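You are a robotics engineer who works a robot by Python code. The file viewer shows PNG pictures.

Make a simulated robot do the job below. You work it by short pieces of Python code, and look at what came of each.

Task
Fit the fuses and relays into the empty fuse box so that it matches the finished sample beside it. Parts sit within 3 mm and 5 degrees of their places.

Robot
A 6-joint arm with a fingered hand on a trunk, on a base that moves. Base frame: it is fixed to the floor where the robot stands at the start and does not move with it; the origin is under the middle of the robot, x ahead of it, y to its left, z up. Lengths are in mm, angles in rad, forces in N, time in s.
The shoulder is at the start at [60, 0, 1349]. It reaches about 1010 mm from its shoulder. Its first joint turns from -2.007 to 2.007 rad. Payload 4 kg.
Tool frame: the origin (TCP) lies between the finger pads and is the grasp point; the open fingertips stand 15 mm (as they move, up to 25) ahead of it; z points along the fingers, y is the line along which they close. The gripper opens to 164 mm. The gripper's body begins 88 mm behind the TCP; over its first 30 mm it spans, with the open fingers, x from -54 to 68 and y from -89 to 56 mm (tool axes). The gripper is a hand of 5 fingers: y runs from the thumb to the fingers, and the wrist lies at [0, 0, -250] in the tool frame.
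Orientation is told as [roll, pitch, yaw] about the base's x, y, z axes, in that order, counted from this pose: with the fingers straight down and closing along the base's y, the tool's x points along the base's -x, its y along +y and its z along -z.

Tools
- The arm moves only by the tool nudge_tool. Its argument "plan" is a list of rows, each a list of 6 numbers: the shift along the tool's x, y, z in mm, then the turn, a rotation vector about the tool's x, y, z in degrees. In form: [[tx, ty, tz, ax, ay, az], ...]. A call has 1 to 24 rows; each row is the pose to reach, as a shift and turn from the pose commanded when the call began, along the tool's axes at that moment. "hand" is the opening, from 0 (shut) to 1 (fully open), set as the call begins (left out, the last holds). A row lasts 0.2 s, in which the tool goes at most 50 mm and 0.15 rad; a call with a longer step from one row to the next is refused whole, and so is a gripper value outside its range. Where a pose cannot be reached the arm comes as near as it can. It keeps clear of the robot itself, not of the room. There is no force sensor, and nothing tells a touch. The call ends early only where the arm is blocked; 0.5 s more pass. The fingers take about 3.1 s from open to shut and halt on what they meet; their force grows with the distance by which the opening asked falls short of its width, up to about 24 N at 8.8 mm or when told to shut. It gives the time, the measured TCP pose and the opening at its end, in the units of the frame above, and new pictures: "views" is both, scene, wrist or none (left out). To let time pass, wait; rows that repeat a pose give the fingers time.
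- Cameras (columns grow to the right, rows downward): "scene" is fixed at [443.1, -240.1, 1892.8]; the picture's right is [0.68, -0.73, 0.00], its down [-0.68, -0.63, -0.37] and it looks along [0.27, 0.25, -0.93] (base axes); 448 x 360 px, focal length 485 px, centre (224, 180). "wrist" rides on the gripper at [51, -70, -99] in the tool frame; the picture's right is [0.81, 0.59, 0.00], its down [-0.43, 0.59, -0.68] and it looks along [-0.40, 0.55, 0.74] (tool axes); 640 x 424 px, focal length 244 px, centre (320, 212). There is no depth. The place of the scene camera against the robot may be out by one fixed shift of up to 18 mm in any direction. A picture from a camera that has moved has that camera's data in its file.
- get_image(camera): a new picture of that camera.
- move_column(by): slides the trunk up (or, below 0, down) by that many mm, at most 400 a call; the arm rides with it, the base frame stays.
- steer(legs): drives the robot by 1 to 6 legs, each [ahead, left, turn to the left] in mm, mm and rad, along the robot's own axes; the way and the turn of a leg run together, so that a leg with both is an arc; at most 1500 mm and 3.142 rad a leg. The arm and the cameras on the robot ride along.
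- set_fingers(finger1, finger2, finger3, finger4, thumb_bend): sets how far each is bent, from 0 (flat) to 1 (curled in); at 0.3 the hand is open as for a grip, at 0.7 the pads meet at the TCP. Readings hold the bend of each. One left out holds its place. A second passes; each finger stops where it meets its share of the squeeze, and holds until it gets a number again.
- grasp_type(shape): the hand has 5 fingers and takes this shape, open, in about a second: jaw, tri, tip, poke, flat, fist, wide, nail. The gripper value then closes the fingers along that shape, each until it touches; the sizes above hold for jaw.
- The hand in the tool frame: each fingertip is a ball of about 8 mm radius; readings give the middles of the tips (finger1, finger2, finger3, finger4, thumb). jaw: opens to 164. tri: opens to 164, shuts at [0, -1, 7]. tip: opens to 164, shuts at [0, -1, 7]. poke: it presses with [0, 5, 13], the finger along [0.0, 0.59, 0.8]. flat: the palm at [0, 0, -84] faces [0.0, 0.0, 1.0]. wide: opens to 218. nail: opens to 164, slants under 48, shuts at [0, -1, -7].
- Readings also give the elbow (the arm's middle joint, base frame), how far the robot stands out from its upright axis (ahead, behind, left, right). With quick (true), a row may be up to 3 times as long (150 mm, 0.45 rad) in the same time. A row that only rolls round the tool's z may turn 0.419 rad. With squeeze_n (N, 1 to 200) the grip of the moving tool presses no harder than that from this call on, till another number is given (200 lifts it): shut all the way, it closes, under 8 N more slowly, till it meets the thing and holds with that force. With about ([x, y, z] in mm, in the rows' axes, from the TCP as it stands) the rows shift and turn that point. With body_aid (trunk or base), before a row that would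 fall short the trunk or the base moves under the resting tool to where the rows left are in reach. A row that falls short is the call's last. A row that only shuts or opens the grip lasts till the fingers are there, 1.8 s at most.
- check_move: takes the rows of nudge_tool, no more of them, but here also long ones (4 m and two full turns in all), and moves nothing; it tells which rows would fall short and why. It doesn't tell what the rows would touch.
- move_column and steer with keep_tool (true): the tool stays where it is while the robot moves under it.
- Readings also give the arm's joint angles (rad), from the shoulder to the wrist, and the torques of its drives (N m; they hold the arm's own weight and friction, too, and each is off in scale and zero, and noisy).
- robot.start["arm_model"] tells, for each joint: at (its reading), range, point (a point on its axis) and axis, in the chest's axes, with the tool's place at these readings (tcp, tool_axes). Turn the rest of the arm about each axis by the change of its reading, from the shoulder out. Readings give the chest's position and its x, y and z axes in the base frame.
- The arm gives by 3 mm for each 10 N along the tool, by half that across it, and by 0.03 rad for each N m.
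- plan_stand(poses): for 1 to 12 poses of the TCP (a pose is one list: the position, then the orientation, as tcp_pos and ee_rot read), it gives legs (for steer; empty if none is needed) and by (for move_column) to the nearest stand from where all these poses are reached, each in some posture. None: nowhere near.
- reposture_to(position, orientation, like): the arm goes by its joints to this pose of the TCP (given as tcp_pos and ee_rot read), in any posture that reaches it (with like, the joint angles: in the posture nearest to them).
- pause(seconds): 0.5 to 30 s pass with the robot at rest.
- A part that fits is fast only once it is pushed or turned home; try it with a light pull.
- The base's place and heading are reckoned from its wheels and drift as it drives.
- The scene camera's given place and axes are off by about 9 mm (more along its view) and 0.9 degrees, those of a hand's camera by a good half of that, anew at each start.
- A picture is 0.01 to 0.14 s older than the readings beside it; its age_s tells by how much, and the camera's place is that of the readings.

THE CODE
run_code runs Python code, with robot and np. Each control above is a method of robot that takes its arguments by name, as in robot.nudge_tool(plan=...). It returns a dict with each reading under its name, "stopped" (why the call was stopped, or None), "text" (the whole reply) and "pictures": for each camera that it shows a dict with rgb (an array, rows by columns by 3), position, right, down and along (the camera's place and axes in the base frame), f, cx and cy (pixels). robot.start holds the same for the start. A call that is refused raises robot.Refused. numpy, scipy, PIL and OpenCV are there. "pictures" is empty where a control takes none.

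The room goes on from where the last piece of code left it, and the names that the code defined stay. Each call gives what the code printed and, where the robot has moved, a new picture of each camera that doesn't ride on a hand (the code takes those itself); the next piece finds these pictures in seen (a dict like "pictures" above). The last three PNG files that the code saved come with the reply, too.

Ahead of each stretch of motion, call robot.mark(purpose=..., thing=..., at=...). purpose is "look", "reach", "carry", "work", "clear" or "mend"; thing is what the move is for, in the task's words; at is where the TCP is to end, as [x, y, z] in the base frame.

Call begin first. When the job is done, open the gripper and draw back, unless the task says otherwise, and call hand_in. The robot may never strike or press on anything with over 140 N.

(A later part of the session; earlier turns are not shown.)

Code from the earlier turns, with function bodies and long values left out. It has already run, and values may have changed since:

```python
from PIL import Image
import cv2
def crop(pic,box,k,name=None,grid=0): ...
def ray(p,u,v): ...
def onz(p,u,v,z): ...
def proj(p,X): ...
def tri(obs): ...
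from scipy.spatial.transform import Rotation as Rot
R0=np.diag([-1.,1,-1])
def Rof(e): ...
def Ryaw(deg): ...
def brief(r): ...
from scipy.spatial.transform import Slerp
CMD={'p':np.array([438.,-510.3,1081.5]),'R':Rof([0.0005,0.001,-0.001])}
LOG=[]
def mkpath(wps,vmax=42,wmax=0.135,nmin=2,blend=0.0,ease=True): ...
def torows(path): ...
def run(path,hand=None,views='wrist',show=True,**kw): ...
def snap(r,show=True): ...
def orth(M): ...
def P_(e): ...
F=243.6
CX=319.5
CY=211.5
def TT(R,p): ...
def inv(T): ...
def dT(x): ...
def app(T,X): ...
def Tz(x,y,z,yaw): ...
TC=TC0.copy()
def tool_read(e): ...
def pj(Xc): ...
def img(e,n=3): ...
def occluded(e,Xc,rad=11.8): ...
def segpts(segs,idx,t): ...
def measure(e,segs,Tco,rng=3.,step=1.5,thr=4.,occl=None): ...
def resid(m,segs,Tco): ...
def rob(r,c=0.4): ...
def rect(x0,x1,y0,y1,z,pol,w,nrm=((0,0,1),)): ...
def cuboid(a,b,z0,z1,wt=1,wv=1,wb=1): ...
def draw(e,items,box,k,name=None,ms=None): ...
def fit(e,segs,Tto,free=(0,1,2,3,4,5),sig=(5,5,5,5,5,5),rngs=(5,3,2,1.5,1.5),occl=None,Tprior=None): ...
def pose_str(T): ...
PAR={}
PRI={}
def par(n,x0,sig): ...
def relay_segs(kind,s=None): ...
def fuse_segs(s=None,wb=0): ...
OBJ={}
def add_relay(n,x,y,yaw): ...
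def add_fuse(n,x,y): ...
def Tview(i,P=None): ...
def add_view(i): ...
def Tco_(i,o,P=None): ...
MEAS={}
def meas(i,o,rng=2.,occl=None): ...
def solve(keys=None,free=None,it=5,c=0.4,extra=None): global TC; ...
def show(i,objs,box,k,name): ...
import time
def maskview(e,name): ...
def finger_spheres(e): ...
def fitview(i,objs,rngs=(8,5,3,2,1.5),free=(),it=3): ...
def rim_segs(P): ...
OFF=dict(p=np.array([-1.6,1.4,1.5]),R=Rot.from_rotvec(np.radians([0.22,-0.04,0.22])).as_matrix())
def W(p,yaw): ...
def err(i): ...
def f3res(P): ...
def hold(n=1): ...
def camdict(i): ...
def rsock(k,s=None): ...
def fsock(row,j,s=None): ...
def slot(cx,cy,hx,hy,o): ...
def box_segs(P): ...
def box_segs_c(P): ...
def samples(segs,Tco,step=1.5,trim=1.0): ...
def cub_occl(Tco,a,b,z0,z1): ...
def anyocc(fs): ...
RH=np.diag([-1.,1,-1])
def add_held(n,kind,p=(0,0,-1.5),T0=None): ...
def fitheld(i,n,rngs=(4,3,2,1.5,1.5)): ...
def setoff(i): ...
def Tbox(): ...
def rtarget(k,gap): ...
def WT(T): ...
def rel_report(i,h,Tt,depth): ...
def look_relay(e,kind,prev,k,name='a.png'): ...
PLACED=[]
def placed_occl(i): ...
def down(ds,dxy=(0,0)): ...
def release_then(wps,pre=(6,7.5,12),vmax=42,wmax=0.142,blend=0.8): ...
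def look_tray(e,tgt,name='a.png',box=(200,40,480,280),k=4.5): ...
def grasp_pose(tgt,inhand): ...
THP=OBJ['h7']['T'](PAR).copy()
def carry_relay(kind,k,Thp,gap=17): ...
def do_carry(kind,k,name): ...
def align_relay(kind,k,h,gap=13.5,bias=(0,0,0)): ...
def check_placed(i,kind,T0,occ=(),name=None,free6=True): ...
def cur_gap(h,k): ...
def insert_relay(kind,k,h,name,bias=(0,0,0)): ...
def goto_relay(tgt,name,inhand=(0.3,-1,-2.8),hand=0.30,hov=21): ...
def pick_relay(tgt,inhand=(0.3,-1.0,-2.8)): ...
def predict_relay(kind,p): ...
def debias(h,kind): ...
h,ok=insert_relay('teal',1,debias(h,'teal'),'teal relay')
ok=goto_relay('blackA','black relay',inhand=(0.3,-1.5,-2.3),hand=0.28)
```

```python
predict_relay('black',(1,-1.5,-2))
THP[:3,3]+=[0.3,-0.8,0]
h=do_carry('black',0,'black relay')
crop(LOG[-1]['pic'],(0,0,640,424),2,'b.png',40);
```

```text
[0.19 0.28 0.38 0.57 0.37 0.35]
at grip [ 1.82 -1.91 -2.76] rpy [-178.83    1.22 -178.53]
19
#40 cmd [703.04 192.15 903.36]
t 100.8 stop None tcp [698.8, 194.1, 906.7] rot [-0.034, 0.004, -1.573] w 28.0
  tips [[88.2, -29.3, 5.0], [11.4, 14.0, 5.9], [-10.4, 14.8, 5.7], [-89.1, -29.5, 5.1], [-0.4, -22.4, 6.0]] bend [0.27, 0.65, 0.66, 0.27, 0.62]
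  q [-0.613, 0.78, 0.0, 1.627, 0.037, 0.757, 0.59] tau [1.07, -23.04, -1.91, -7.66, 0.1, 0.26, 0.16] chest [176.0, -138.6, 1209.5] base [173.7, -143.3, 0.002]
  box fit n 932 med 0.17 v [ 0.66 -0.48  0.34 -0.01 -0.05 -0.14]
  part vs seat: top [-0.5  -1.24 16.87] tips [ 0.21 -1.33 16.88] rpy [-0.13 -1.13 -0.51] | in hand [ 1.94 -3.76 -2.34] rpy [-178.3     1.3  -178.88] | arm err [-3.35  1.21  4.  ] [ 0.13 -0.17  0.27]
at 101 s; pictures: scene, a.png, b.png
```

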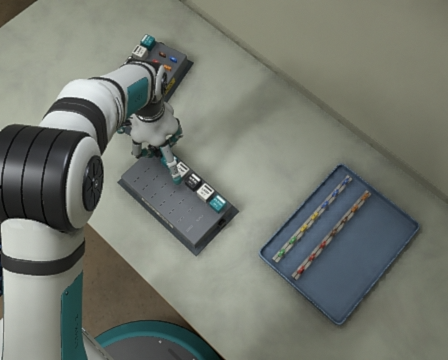

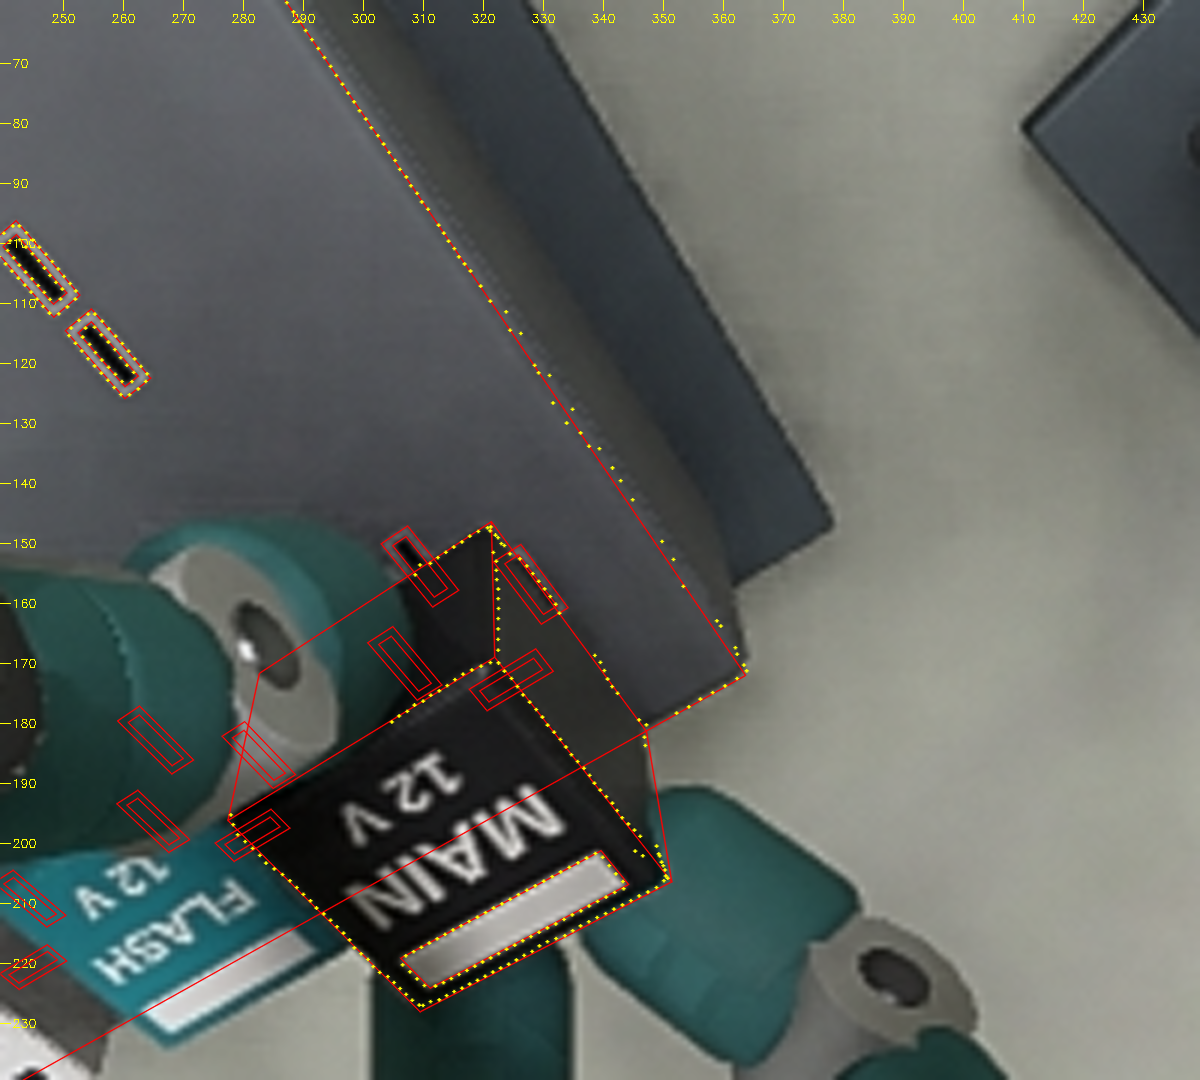

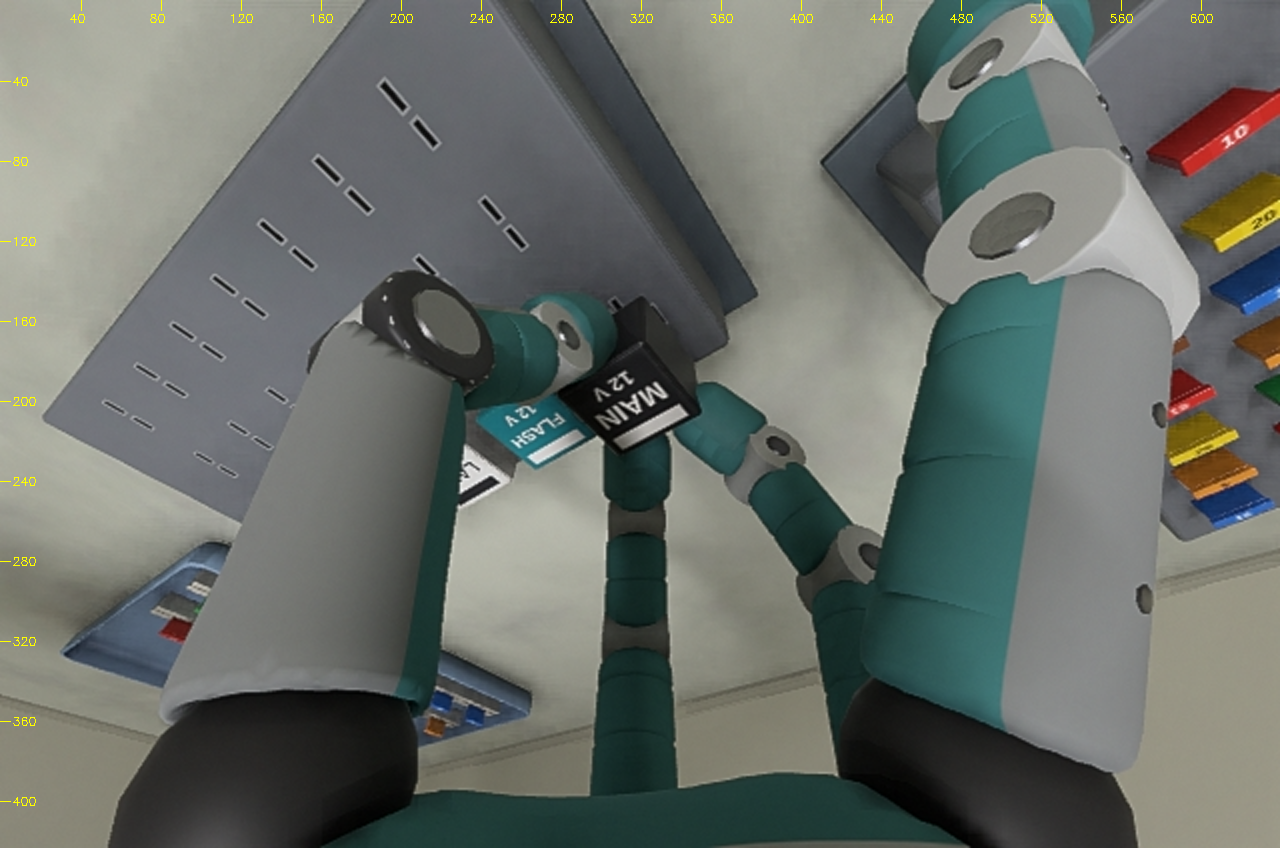

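```python
h,ok=insert_relay('black',0,debias(h,'black'),'black relay');print(ok)
crop(LOG[40]['pic'],(540,20,640,280),4,'b.png',20);
crop(LOG[-1]['pic'],(540,20,640,320),4,'c.png',20);
```

```text
box fit n 1068 med 0.15 v [ 0.91  0.89  0.31  0.01 -0.03 -0.08]
  part vs seat: top [0.14 1.04 5.6 ] tips [0.35 0.58 5.6 ] rpy [-0.74 -0.32 -0.01] | in hand [ 1.77 -3.53 -2.62] rpy [-179.      0.85 -178.93] | arm err [-2.66  1.03  6.81] [0.26 0.16 0.33]
#42 cmd [704.41 191.88 878.01]
t 103.3 stop None tcp [700.3, 194.9, 889.8] rot [-0.026, 0.011, -1.565] w 30.6
  tips [[88.2, -29.3, 5.0], [12.0, 15.0, 4.2], [-11.3, 15.2, 4.3], [-89.1, -29.5, 5.1], [0.8, -23.4, 5.8]] bend [0.27, 0.66, 0.66, 0.27, 0.62]
  q [-0.609, 0.822, 0.0, 1.613, 0.042, 0.724, 0.572] tau [0.5, -15.53, -2.24, -4.68, -0.06, -0.76, 0.08] chest [175.6, -140.1, 1207.8] base [173.7, -143.3, 0.002]
  box fit n 1066 med 0.15 v [ 1.04  1.12 -0.08 -0.01 -0.06  0.  ]
  part vs seat: top [-0.17  0.89 -0.62] tips [ 0.39  0.43 -0.61] rpy [-0.73 -0.88 -0.1 ] | in hand [ 1.59 -3.82 -3.28] rpy [-179.02    1.46 -178.82] | arm err [-2.54  1.53 10.92] [0.32 0.14 0.33]
True
at 103 s; pictures: scene, a.png, b.png, c.png
```

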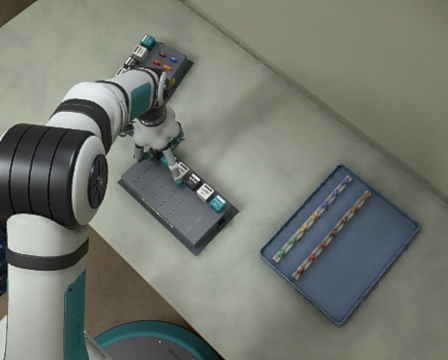

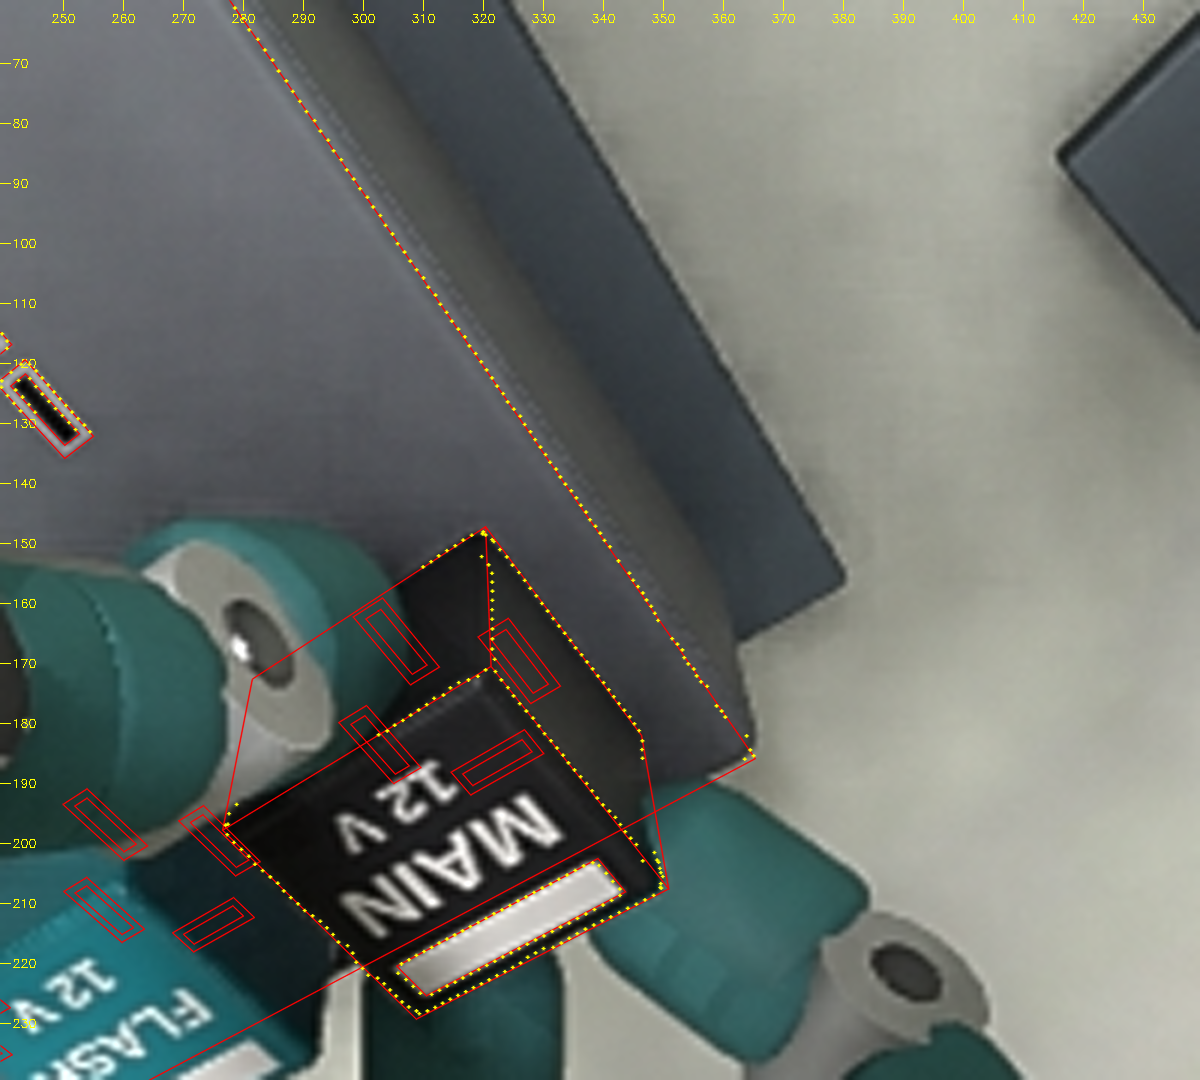

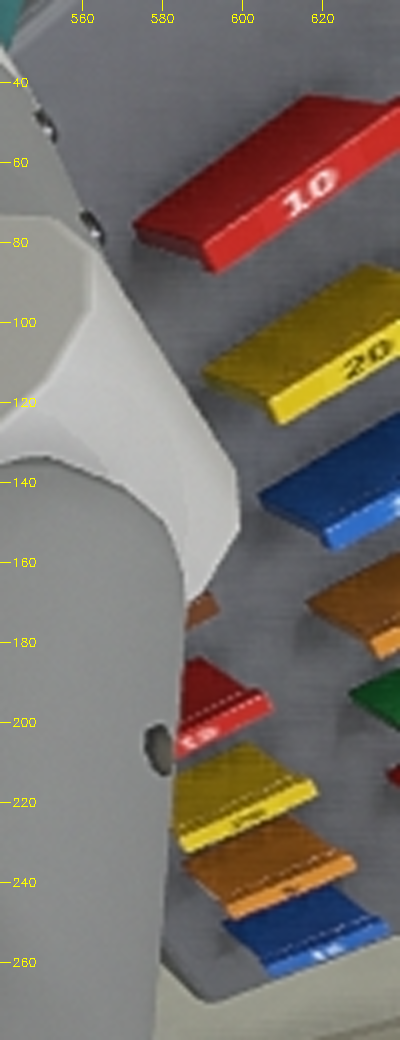

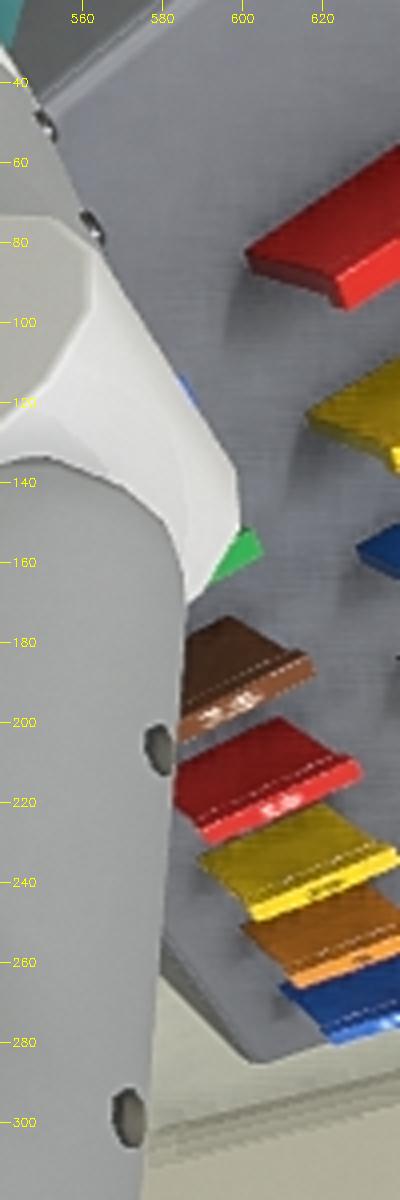

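```python
PLACED.append((Tz(*rsock(0)[:2],25,-90),15.5,15.5,-25))
def rectify(i,T,hx,hy,k=8):
    xs=np.arange(-hx,hx,1/k);ys=np.arange(hy,-hy,-1/k);X,Y=np.meshgrid(xs,ys)
    Pw=np.stack([X,Y,0*X],-1).reshape(-1,3);Xc=app(inv(Tview(i)@TC)@T,Pw);uv=pj(Xc).reshape(X.shape+(2,)).astype(np.float32)
    return cv2.remap(LOG[i]['pic']['rgb'],uv[...,0],uv[...,1],cv2.INTER_CUBIC)
FU=['f%d_%d'%(r,j) for r in(1,2) for j in range(7)]
rows=[]
for o in FU:
    c=[]
    for i in range(len(LOG)):
        if 'v%d'%i not in PAR or i>39: continue
        Xc=app(Tco_(i,o),[[0,0,0],[-6,0,0],[6,0,0],[0,2,0],[0,-2,0]])
        if Xc[:,2].min()<20: continue
        uv=pj(Xc)
        if (uv<3).any() or (uv[:,0]>636).any() or (uv[:,1]>420).any() or occluded(LOG[i],Xc[:1],9.5).any(): continue
        a,b=uv[2]-uv[1],uv[3]-uv[4];c.append((abs(a[0]*b[1]-a[1]*b[0]),i))
    c.sort(reverse=True)
    ims=[rectify(i,OBJ[o]['T'](PAR),13,5) for _,i in c[:5]]
    while len(ims)<5: ims.append(ims[0]*0)
    a=np.ascontiguousarray(np.hstack(ims));cv2.putText(a,o,(2,12),cv2.FONT_HERSHEY_SIMPLEX,0.45,(255,255,0),1);rows.append(a)
Image.fromarray(np.vstack(rows)).save('a.png')
Image.fromarray(np.hstack([rectify(i,Tz(810,350,880,-76),70,110,4) for i in (40,42)])).save('b.png')
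# thumb geometry from picture 25: joint discs on the +x side face
for n,(u,v),x in [('DIP',(275.5,157.5),9.5),('PIP',(207,154),11)]:
    d=TC[:3,:3]@np.array([(u-CX)/F,(v-CY)/F,1]);o=TC[:3,3];print(n,o+d*(x-o[0])/d[0])
print(LOG[25]['r']['fingertips'][4])
```

```text
DIP [  9.5  -39.1  -15.04]
PIP [ 11.   -59.75 -44.22]
[-0.3, -27.9, 5.8]
at 103 s; pictures: a.png, b.png
```

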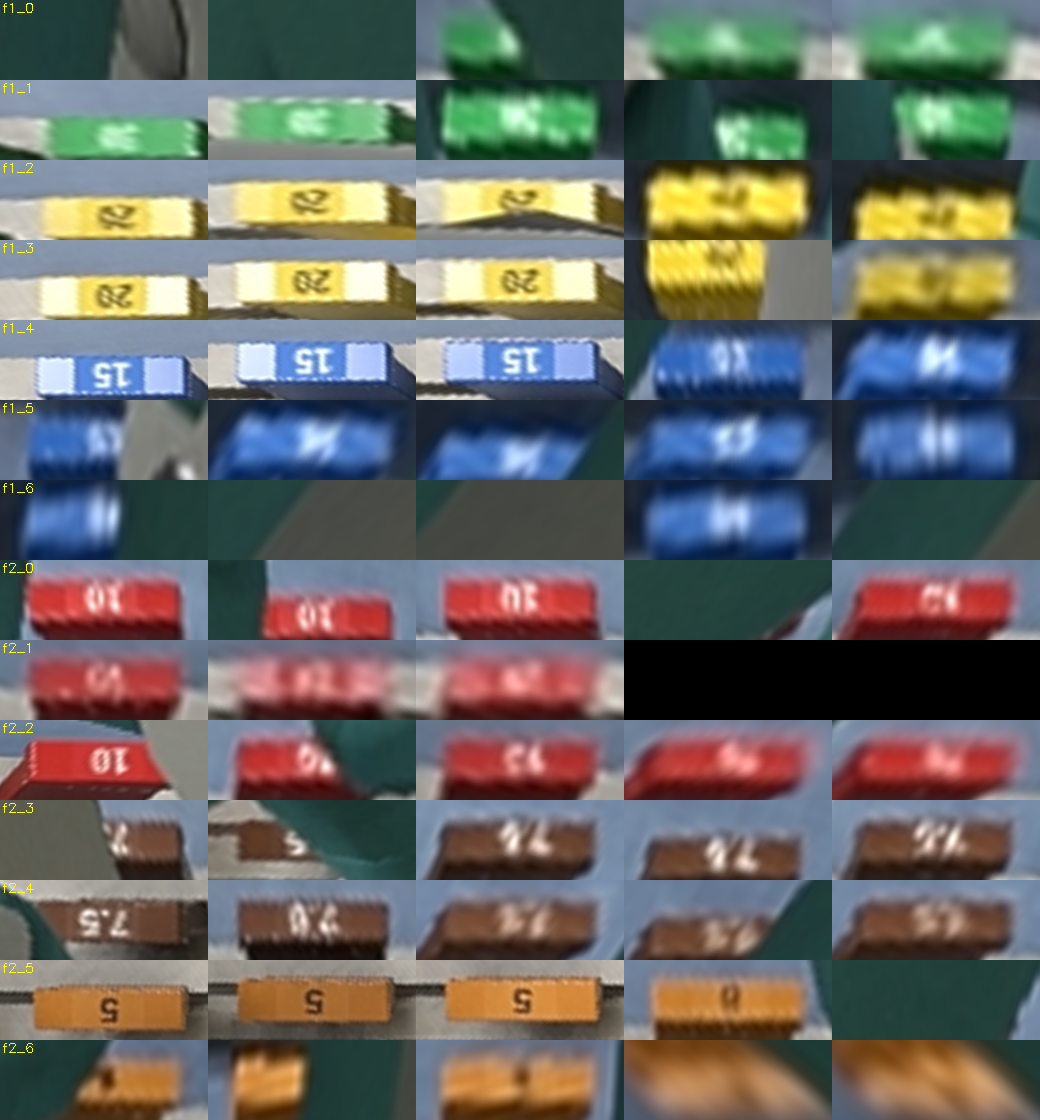

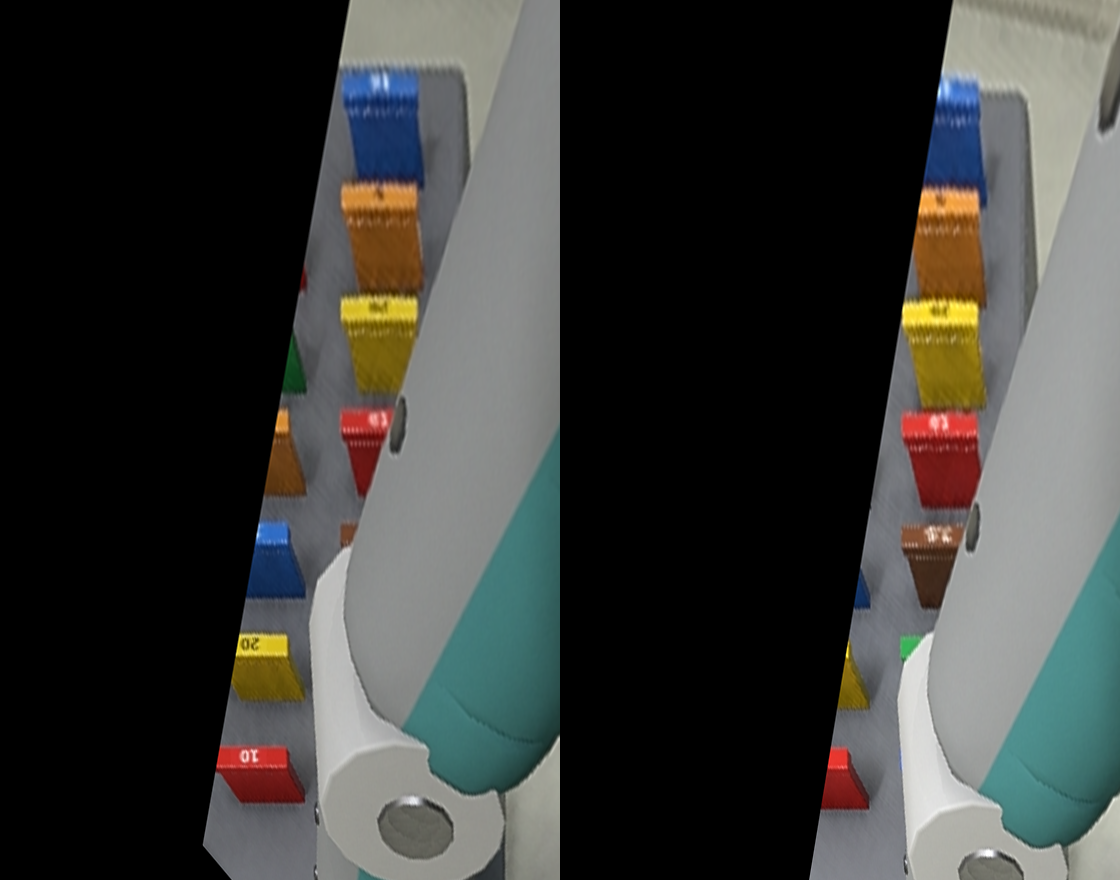

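```python
crop(LOG[40]['pic'],(565,35,640,135),10,'a.png',5)
crop(LOG[32]['pic'],(400,190,490,270),11,'b.png',5)
# spread finger1 in picture 31 (bend 0)
ang=np.radians(-18);u=np.array([np.cos(ang),np.sin(ang),0]);n=np.array([np.sin(ang),-np.cos(ang),0])
def onplane(uv,offs):
    d=TC[:3,:3]@np.array([(uv[0]-CX)/F,(uv[1]-CY)/F,1]);o=TC[:3,3];X=o+d*(offs-o@n)/(d@n);return round(X@u,1),round(X[2],1)
print('PIP disc',onplane((565,94),11))
for uv in [(504,120),(535,70),(545,30),(556,8),(470,250),(440,325)]: print(uv,onplane(uv,0),onplane(uv,7),onplane(uv,-7))
print('bend .27: DIP',onplane((487,31),9.5),'PIP',onplane((506,113),11))
# rail height
par('rail',[828.3,-220.7,838,-0.73,133,7.3],[5,3,5,1,3,1])
OBJ['rail']=dict(blocks=['rail'],T=lambda P:Tz(*P['rail'][:4]),segs=lambda P:rect(-P['rail'][4],P['rail'][4],-P['rail'][5],P['rail'][5],0,1,1))
vs=[1,2,3,19,20,25,26,31,32]
for rg in (3,2,1.5):
    for i in vs: meas(i,'rail',rg,anyocc([cub_occl(Tco_(i,o),10.5,3.5,-12,1) for o in FU[7:]]))
    sd=solve([(i,'rail') for i in vs],free=['rail'],c=max(.4,rg/4),extra={})
print(PAR['rail'],sd,PAR['tray'])
show(31,['rail'],(210,150,470,290),5,'c.png');
```

```text
PIP disc (np.float64(82.0), np.float64(-58.3))
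(504, 120) (np.float64(76.6), np.float64(-41.2)) (np.float64(75.5), np.float64(-49.4)) (np.float64(77.7), np.float64(-33.0))
(535, 70) (np.float64(87.7), np.float64(-34.4)) (np.float64(85.0), np.float64(-43.5)) (np.float64(90.4), np.float64(-25.2))
(545, 30) (np.float64(95.9), np.float64(-24.9)) (np.float64(92.0), np.float64(-35.4)) (np.float64(99.7), np.float64(-14.3))
(556, 8) (np.float64(100.8), np.float64(-21.0)) (np.float64(96.2), np.float64(-32.1)) (np.float64(105.3), np.float64(-9.9))
(470, 250) (np.float64(55.4), np.float64(-66.3)) (np.float64(57.3), np.float64(-70.9)) (np.float64(53.4), np.float64(-61.7))
(440, 325) (np.float64(43.3), np.float64(-77.4)) (np.float64(47.0), np.float64(-80.4)) (np.float64(39.6), np.float64(-74.4))
bend .27: DIP (np.float64(88.3), np.float64(-21.5)) PIP (np.float64(76.0), np.float64(-52.9))
[ 829.03 -220.88  837.54   -0.71  133.09    6.99] {'rail': array([0.15, 0.03, 0.05, 0.02, 0.15, 0.02])} [861.79 849.7  837.    38.  ]
at 103 s; pictures: a.png, b.png, c.png
```

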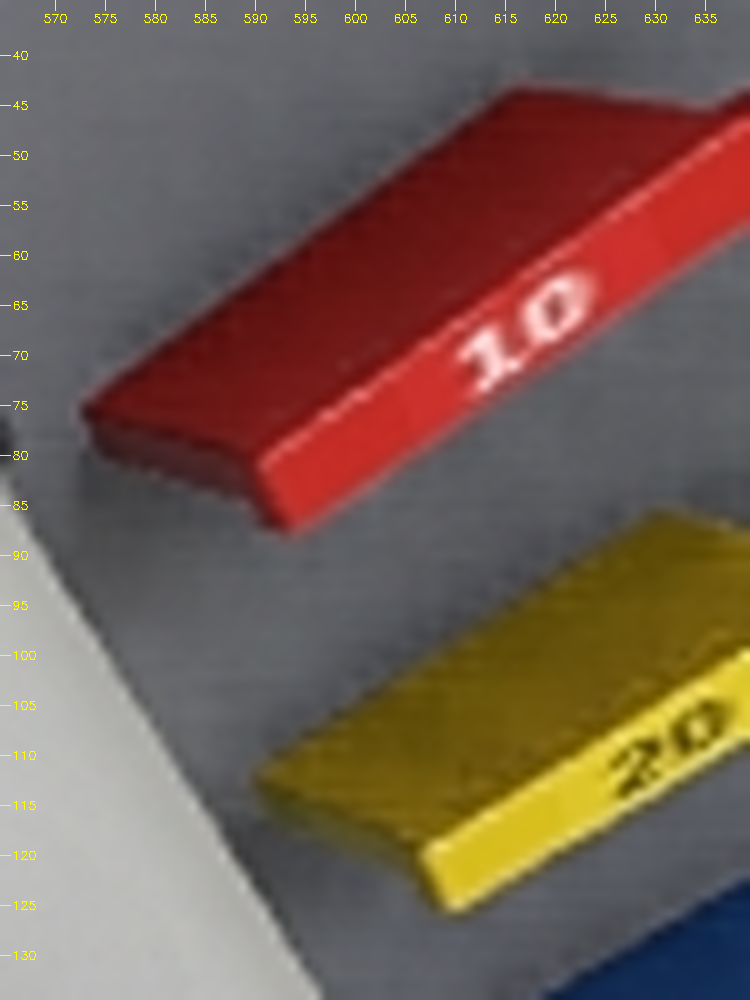

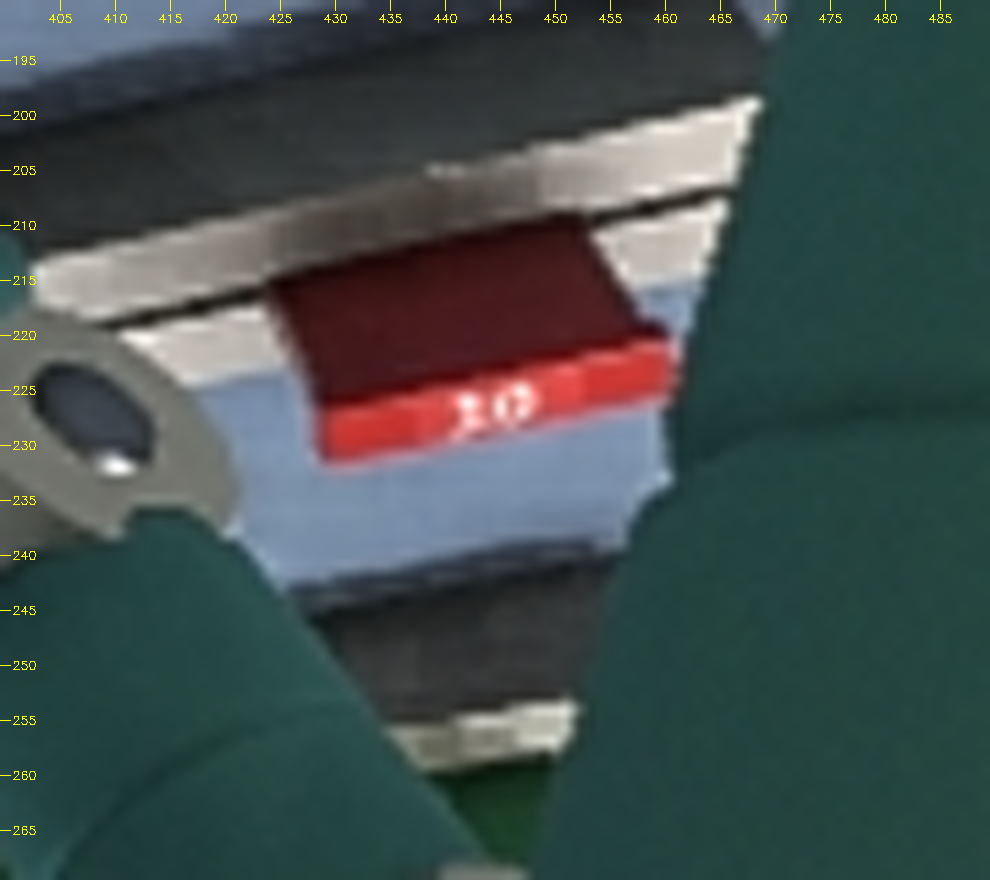

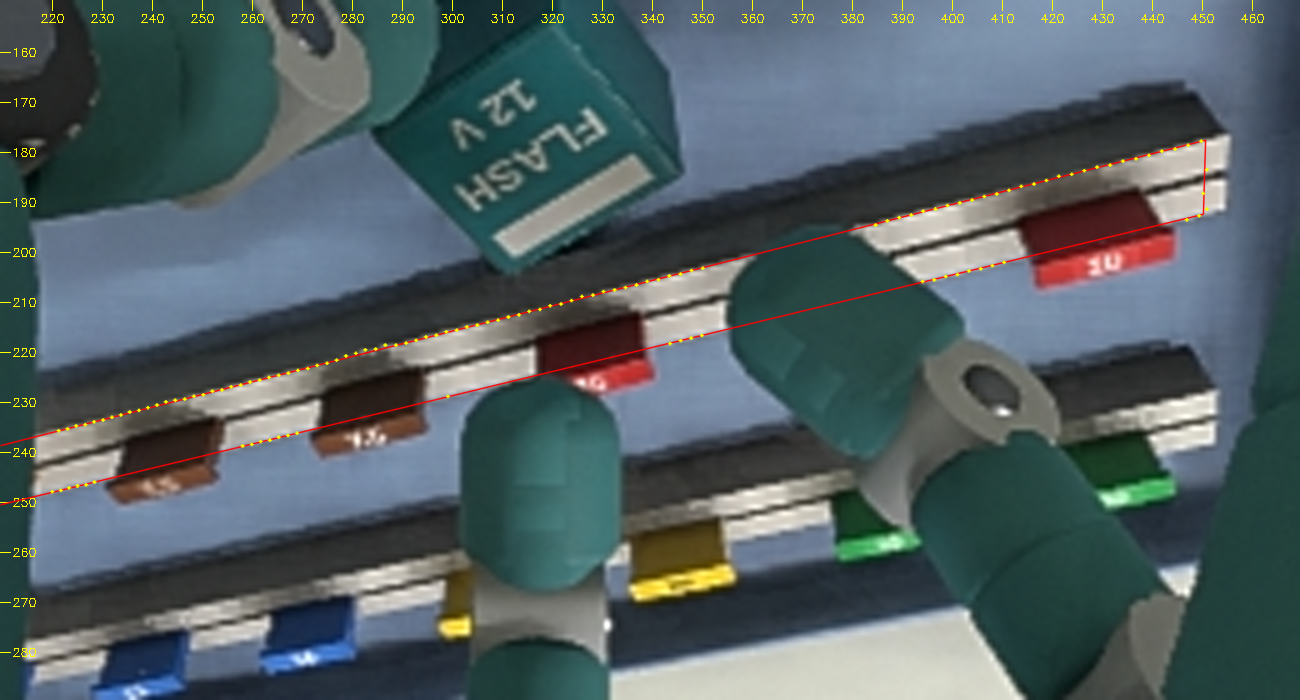

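```python
par('fs',[9.4,2.48,2.2,8.8,1.9,12.2],[.4,.2,.4,.5,.4,.15])
par('bl',[7.3,2.1,18.7],[.5,.5,1.])
def fuse_segs(s=None,wb=1,bl=None):
    a,b,t,a2,b2,h=PAR['fs'] if s is None else s
    S=[(x[0],x[1],x[2],0,None,1.) for x in rect(-a,a,-b,b,0,0,1)]
    c=[(-a2,-b2),(a2,-b2),(a2,b2),(-a2,b2)];N=[(0,-1,0),(1,0,0),(0,1,0),(-1,0,0)]
    for i in range(4):
        p,q=c[i],c[(i+1)%4]
        S.append((p+(-h,),q+(-h,),[N[i]],0,None,0.7*wb))
        S.append((p+(-h,),p+(-t-1.5,),[N[i],N[i-1]],0,None,0.7))
    if bl is not None:
        xo,xi,L=bl
        for sg in(-1,1):
            S+=[((sg*xo,0,-h-1.2),(sg*xo,0,-L),None,0,None,0.5),((sg*xo,0,-L),(sg*xi,0,-L),None,0,None,0.5)]
    return S
def add_fuse(n,x,y):
    par(n,[x,y,-0.72,0],[1.5,1.0,0.5,0.1])
    OBJ[n]=dict(blocks=[n,'tray','fs'],T=lambda P,n=n:Tz(P[n][0],P[n][1],P['tray'][1]+P[n][3],P[n][2]),segs=lambda P:fuse_segs(P['fs'],1))
for j in range(7):
    add_fuse('f2_%d'%j,713.85+37.9*j,-219.35-0.475*j);add_fuse('f1_%d'%j,714.65+37.9*j,-164.4-0.475*j)
OBJ.pop('rail');OBJ.pop('rim')
for k in list(MEAS):
    if k[1] in('rail','rim') or k[1][:2] in('f1','f2'): MEAS.pop(k)
par('rl',[837.5,134.5,7.0],[2,2,.5])
for n,(x,y) in dict(r2=(827.6,-220.85),r1=(828.3,-165.85)).items():
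    par(n,[x,y,-0.72],[2,2,.5])
    OBJ[n]=dict(blocks=[n,'rl'],T=lambda P,n=n:Tz(P[n][0],P[n][1],P['rl'][0],P[n][2]),segs=lambda P:rect(-P['rl'][1],P['rl'][1],-P['rl'][2],P['rl'][2],0,1,0.5))
present={0:0,1:0,2:0,3:0,4:0,6:1,12:1,13:1,19:2,20:2,25:3,26:3,31:4,32:4}
order=['tealC','whiteB','blackB','whiteA','tealB','blackA']
def occ_for(i,o,objs):
    fs=[]
    for q in objs:
        if q==o or q[0]=='r': continue
        if q[0]=='f':
            if o[0]=='r': fs.append(cub_occl(Tco_(i,q),10.6,3.6,-12,1))
        else: fs.append(cub_occl(Tco_(i,q),15,15,-27,1))
    return anyocc(fs) if fs else None
t0=time.time()
for rg in (2,1.5):
    for i,n in present.items():
        for o in FU+['r1','r2']: meas(i,o,rg,occ_for(i,o,FU+order[n:]))
    keys=[k for k in MEAS if not OBJ[k[1]].get('hand') and (k[0] in present or k in[(7,'box'),(15,'box'),(22,'box'),(28,'box'),(34,'box'),(40,'box')])]
    for i in {k[0] for k in keys}: PRI['v%d'%i][1][:]=[.7,.7,.7,.12,.12,.12]
    sd=solve(keys,it=3)
print(time.time()-t0)
for n in ['cam','box','bs','rs','fs','tray','rl','r1','r2']+FU: print(n,PAR[n],sd[n])
show(32,FU+['r1','r2'],(220,180,480,320),5,'a.png');show(26,FU+['r1','r2'],(250,0,400,170),6,'b.png');
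```

```text
8.145447015762329
cam [ 1.24  0.91  1.52  0.48  0.17 -0.  ] [0.26 0.99 1.1  0.04 0.05 0.05]
box [658.05 100.16 868.23  -0.65] [0.38 0.36 1.46 0.07]
bs [ 38.01  37.95   8.36  -9.84 -41.76  27.96   4.72   3.61   0.87   3.11   0.87   0.86  60.74 116.59] [0.01 0.03 0.02 0.05 0.07 0.02 0.02 0.03 0.01 0.02 0.01 0.01 0.08 0.11]
rs [13.66 24.75 10.67  6.74 11.28  0.73] [0.02 0.1  0.03 0.03 0.03 0.04]
fs [ 9.37  2.46  2.2   8.74  1.87 11.94] [0.03 0.01 0.4  0.04 0.03 0.05]
tray [861.76 849.76 837.    38.  ] [1.44 1.44 5.   0.3 ]
rl [837.43 134.78   7.  ] [1.44 0.25 0.03]
r1 [ 828.04 -166.05   -0.67] [0.32 0.19 0.08]
r2 [ 827.47 -221.01   -0.67] [0.27 0.17 0.07]
f1_0 [ 714.37 -164.65   -0.67   -0.  ] [0.32 0.27 0.48 0.1 ]
f1_1 [ 752.36 -165.1    -0.6     0.03] [0.26 0.23 0.45 0.08]
f1_2 [ 790.28 -165.57   -0.87    0.02] [0.21 0.19 0.33 0.07]
f1_3 [ 828.2  -166.06   -0.72    0.02] [0.21 0.19 0.25 0.07]
f1_4 [ 866.13 -166.48   -0.59    0.04] [0.2  0.2  0.22 0.06]
f1_5 [ 904.05 -166.86   -0.64    0.01] [0.25 0.25 0.43 0.08]
f1_6 [ 942.11 -167.34   -0.63    0.01] [0.31 0.31 0.47 0.09]
f2_0 [ 713.8  -219.64   -0.6    -0.03] [0.26 0.23 0.36 0.09]
f2_1 [ 751.66 -220.11   -0.66   -0.  ] [0.29 0.22 0.45 0.1 ]
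f2_2 [ 789.54 -220.59   -0.47   -0.03] [0.21 0.19 0.4  0.07]
f2_3 [ 827.58 -220.99   -0.48   -0.01] [0.2  0.18 0.36 0.07]
f2_4 [ 865.45 -221.43   -0.46   -0.05] [0.2  0.19 0.32 0.07]
f2_5 [ 903.46 -221.85   -0.76    0.01] [0.21 0.2  0.23 0.06]
f2_6 [ 941.47 -222.28   -0.73   -0.01] [0.25 0.24 0.43 0.08]
at 103 s; pictures: a.png, b.png
```

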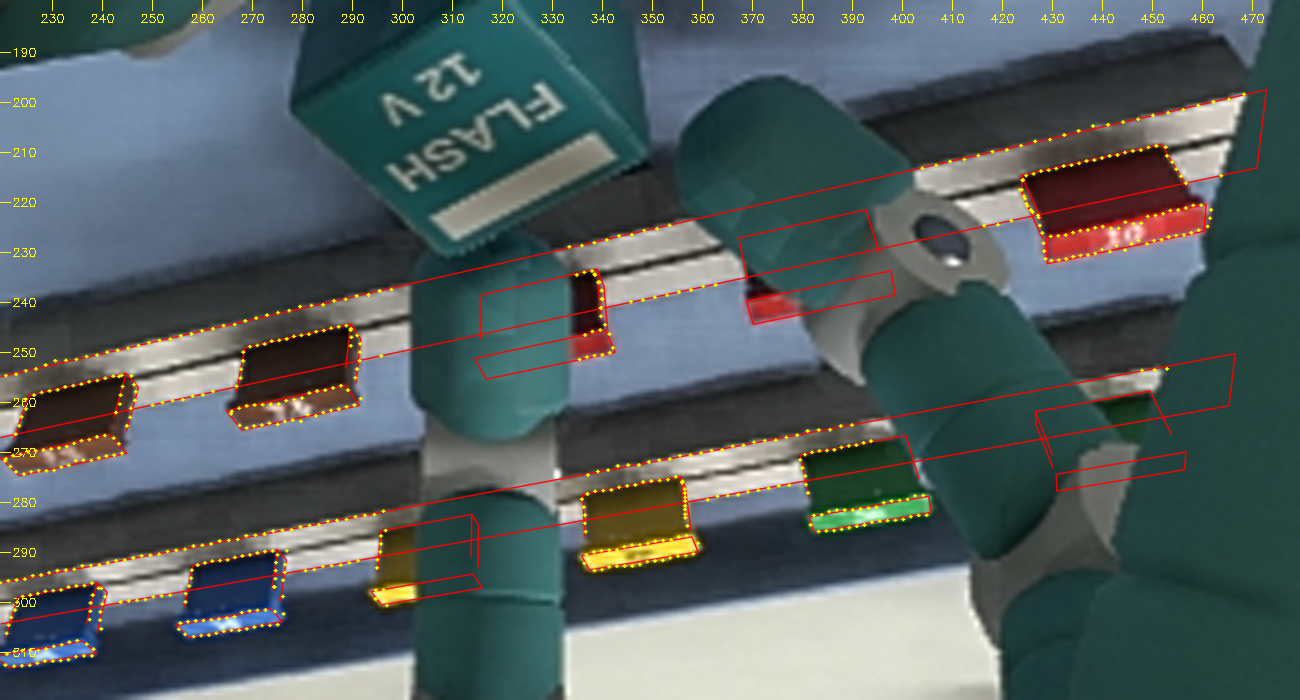

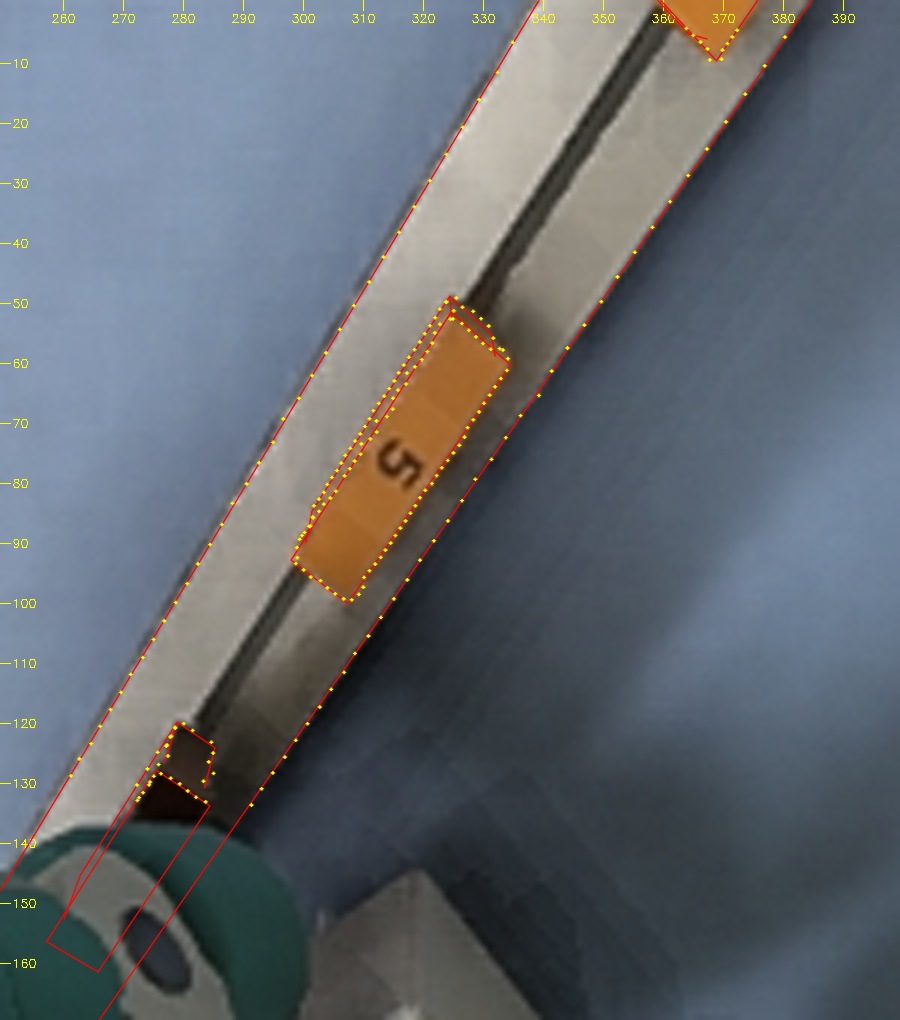

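```python
def yaw_of(R):
    y=np.degrees(Rot.from_matrix(R@R0.T).as_euler('xyz')[2]);return y-360 if y>90 else y
robot.mark(purpose='clear',thing='black relay',at=[700,195,930])
e=run([(CMD['p']+[0,0,d],CMD['R']) for d in (6,7.5,13,30,46,52)],hand=0.28)
TRAY=FU+['r1','r2']
def fgrasp(tgt,flip,inhand):
    return OBJ[tgt]['T'](PAR)@Tz(0,0,0,180 if flip else 0)@inv(TT(RH,inhand))
def look_rail(e,tgt,name='b.png'):
    i=e['i'];add_view(i);PRI['v%d'%i][1][:]=[.8,.8,.8,.12,.12,.12]
    for rg in (3.5,2.5,1.5,1.5):
        for o in TRAY: meas(i,o,rg,occ_for(i,o,TRAY))
        solve([(i,o) for o in TRAY],free=['v%d'%i],c=max(.4,rg/4),it=3,extra={})
    q={o:(len(MEAS[(i,o)]['t']),round(float(np.median(np.abs(resid(MEAS[(i,o)],OBJ[o]['segs'](PAR),Tco_(i,o))/MEAS[(i,o)]['w']))),2)) for o in TRAY if (i,o) in MEAS}
    print('  fits',q);print('  v',PAR['v%d'%i],'arm err',*err(i));print('  target in tool',pose_str(inv(Tview(i))@OBJ[tgt]['T'](PAR)))
    if name: show(i,TRAY,(230,90,430,270),6,name)
    return q.get(tgt,(0,9))
FIN=np.array([0.,-1.3,2.6]);HOPEN=0.085
def off_tray():
    OFF['p']=np.array([-2.0,1.6,2.4]);OFF['R']=Rot.from_rotvec(np.radians([0.05,0.05,0.2])).as_matrix()
off_tray()
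ph,Rh=WT(fgrasp('f2_0',True,(0,-1.3,45)));pe,_=WT(fgrasp('f2_0',True,(0,-1.3,19)))
robot.mark(purpose='reach',thing='red fuse',at=[714,-220,852])
u=ph-CMD['p'];u[2]=0;L=np.linalg.norm(u);u/=L;sl=Slerp([0,1],Rot.from_matrix([CMD['R'],Rh]))
path=mkpath([(np.r_[(ph-u*90)[:2],925],sl([1-90/L]).as_matrix()[0]),(ph,Rh)],wmax=0.14,blend=0.8)+[(ph+(pe-ph)*s,Rh) for s in (0.5,0.85,1.0)]
print(len(path));e=run(path,hand=HOPEN);print(look_rail(e,'f2_0'));maskview(e,'a.png')
```

```text
#43 cmd [704.41 191.88 930.01]
t 105.0 stop None tcp [699.2, 192.5, 935.0] rot [-0.026, 0.009, -1.565] w 46.4
  tips [[112.1, -35.9, -9.7], [18.8, 25.2, 6.0], [-18.0, 25.1, 6.6], [-108.8, -35.9, -8.0], [0.3, -30.5, 6.6]] bend [0.0, 0.59, 0.59, 0.06, 0.59]
  q [-0.611, 0.726, 0.0, 1.641, 0.037, 0.791, 0.579] tau [0.94, -21.87, -1.77, -8.65, 0.13, 0.19, 0.08] chest [176.9, -139.1, 1209.8] base [173.7, -143.3, 0.002]
16
#44 cmd [ 715.79 -222.54  866.33]
t 108.5 stop None tcp [712.9, -221.4, 868.3] rot [-0.001, -0.001, 3.134] w 14.5
  tips [[113.3, -36.4, -10.7], [9.1, 11.9, 7.7], [-9.2, 12.6, 7.1], [-113.2, -36.0, -11.0], [0.3, -14.8, 6.7]] bend [0.0, 0.67, 0.67, 0.0, 0.66]
  q [0.168, 0.695, 0.0, 1.948, 0.005, 0.497, 1.407] tau [0.99, -19.93, -1.9, -6.38, 0.06, -0.02, 0.04] chest [177.3, -141.8, 1209.4] base [173.7, -143.3, 0.002]
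  fits {'f1_0': (73, 0.29), 'f1_1': (82, 0.4), 'f2_0': (34, 0.31), 'f2_1': (87, 0.23), 'f2_2': (117, 0.17), 'f2_3': (47, 0.24), 'r1': (109, 0.16), 'r2': (87, 0.09)}
  v [ 0.12 -0.47 -0.15  0.15 -0.08  0.05] arm err [-2.35  1.69  1.93] [0.27 0.13 0.36]
  target in tool [ 0.39 -1.14 18.53] rpy [179.78   0.09   0.16]
(34, 0.31)
at 109 s; pictures: scene, b.png, a.png
```

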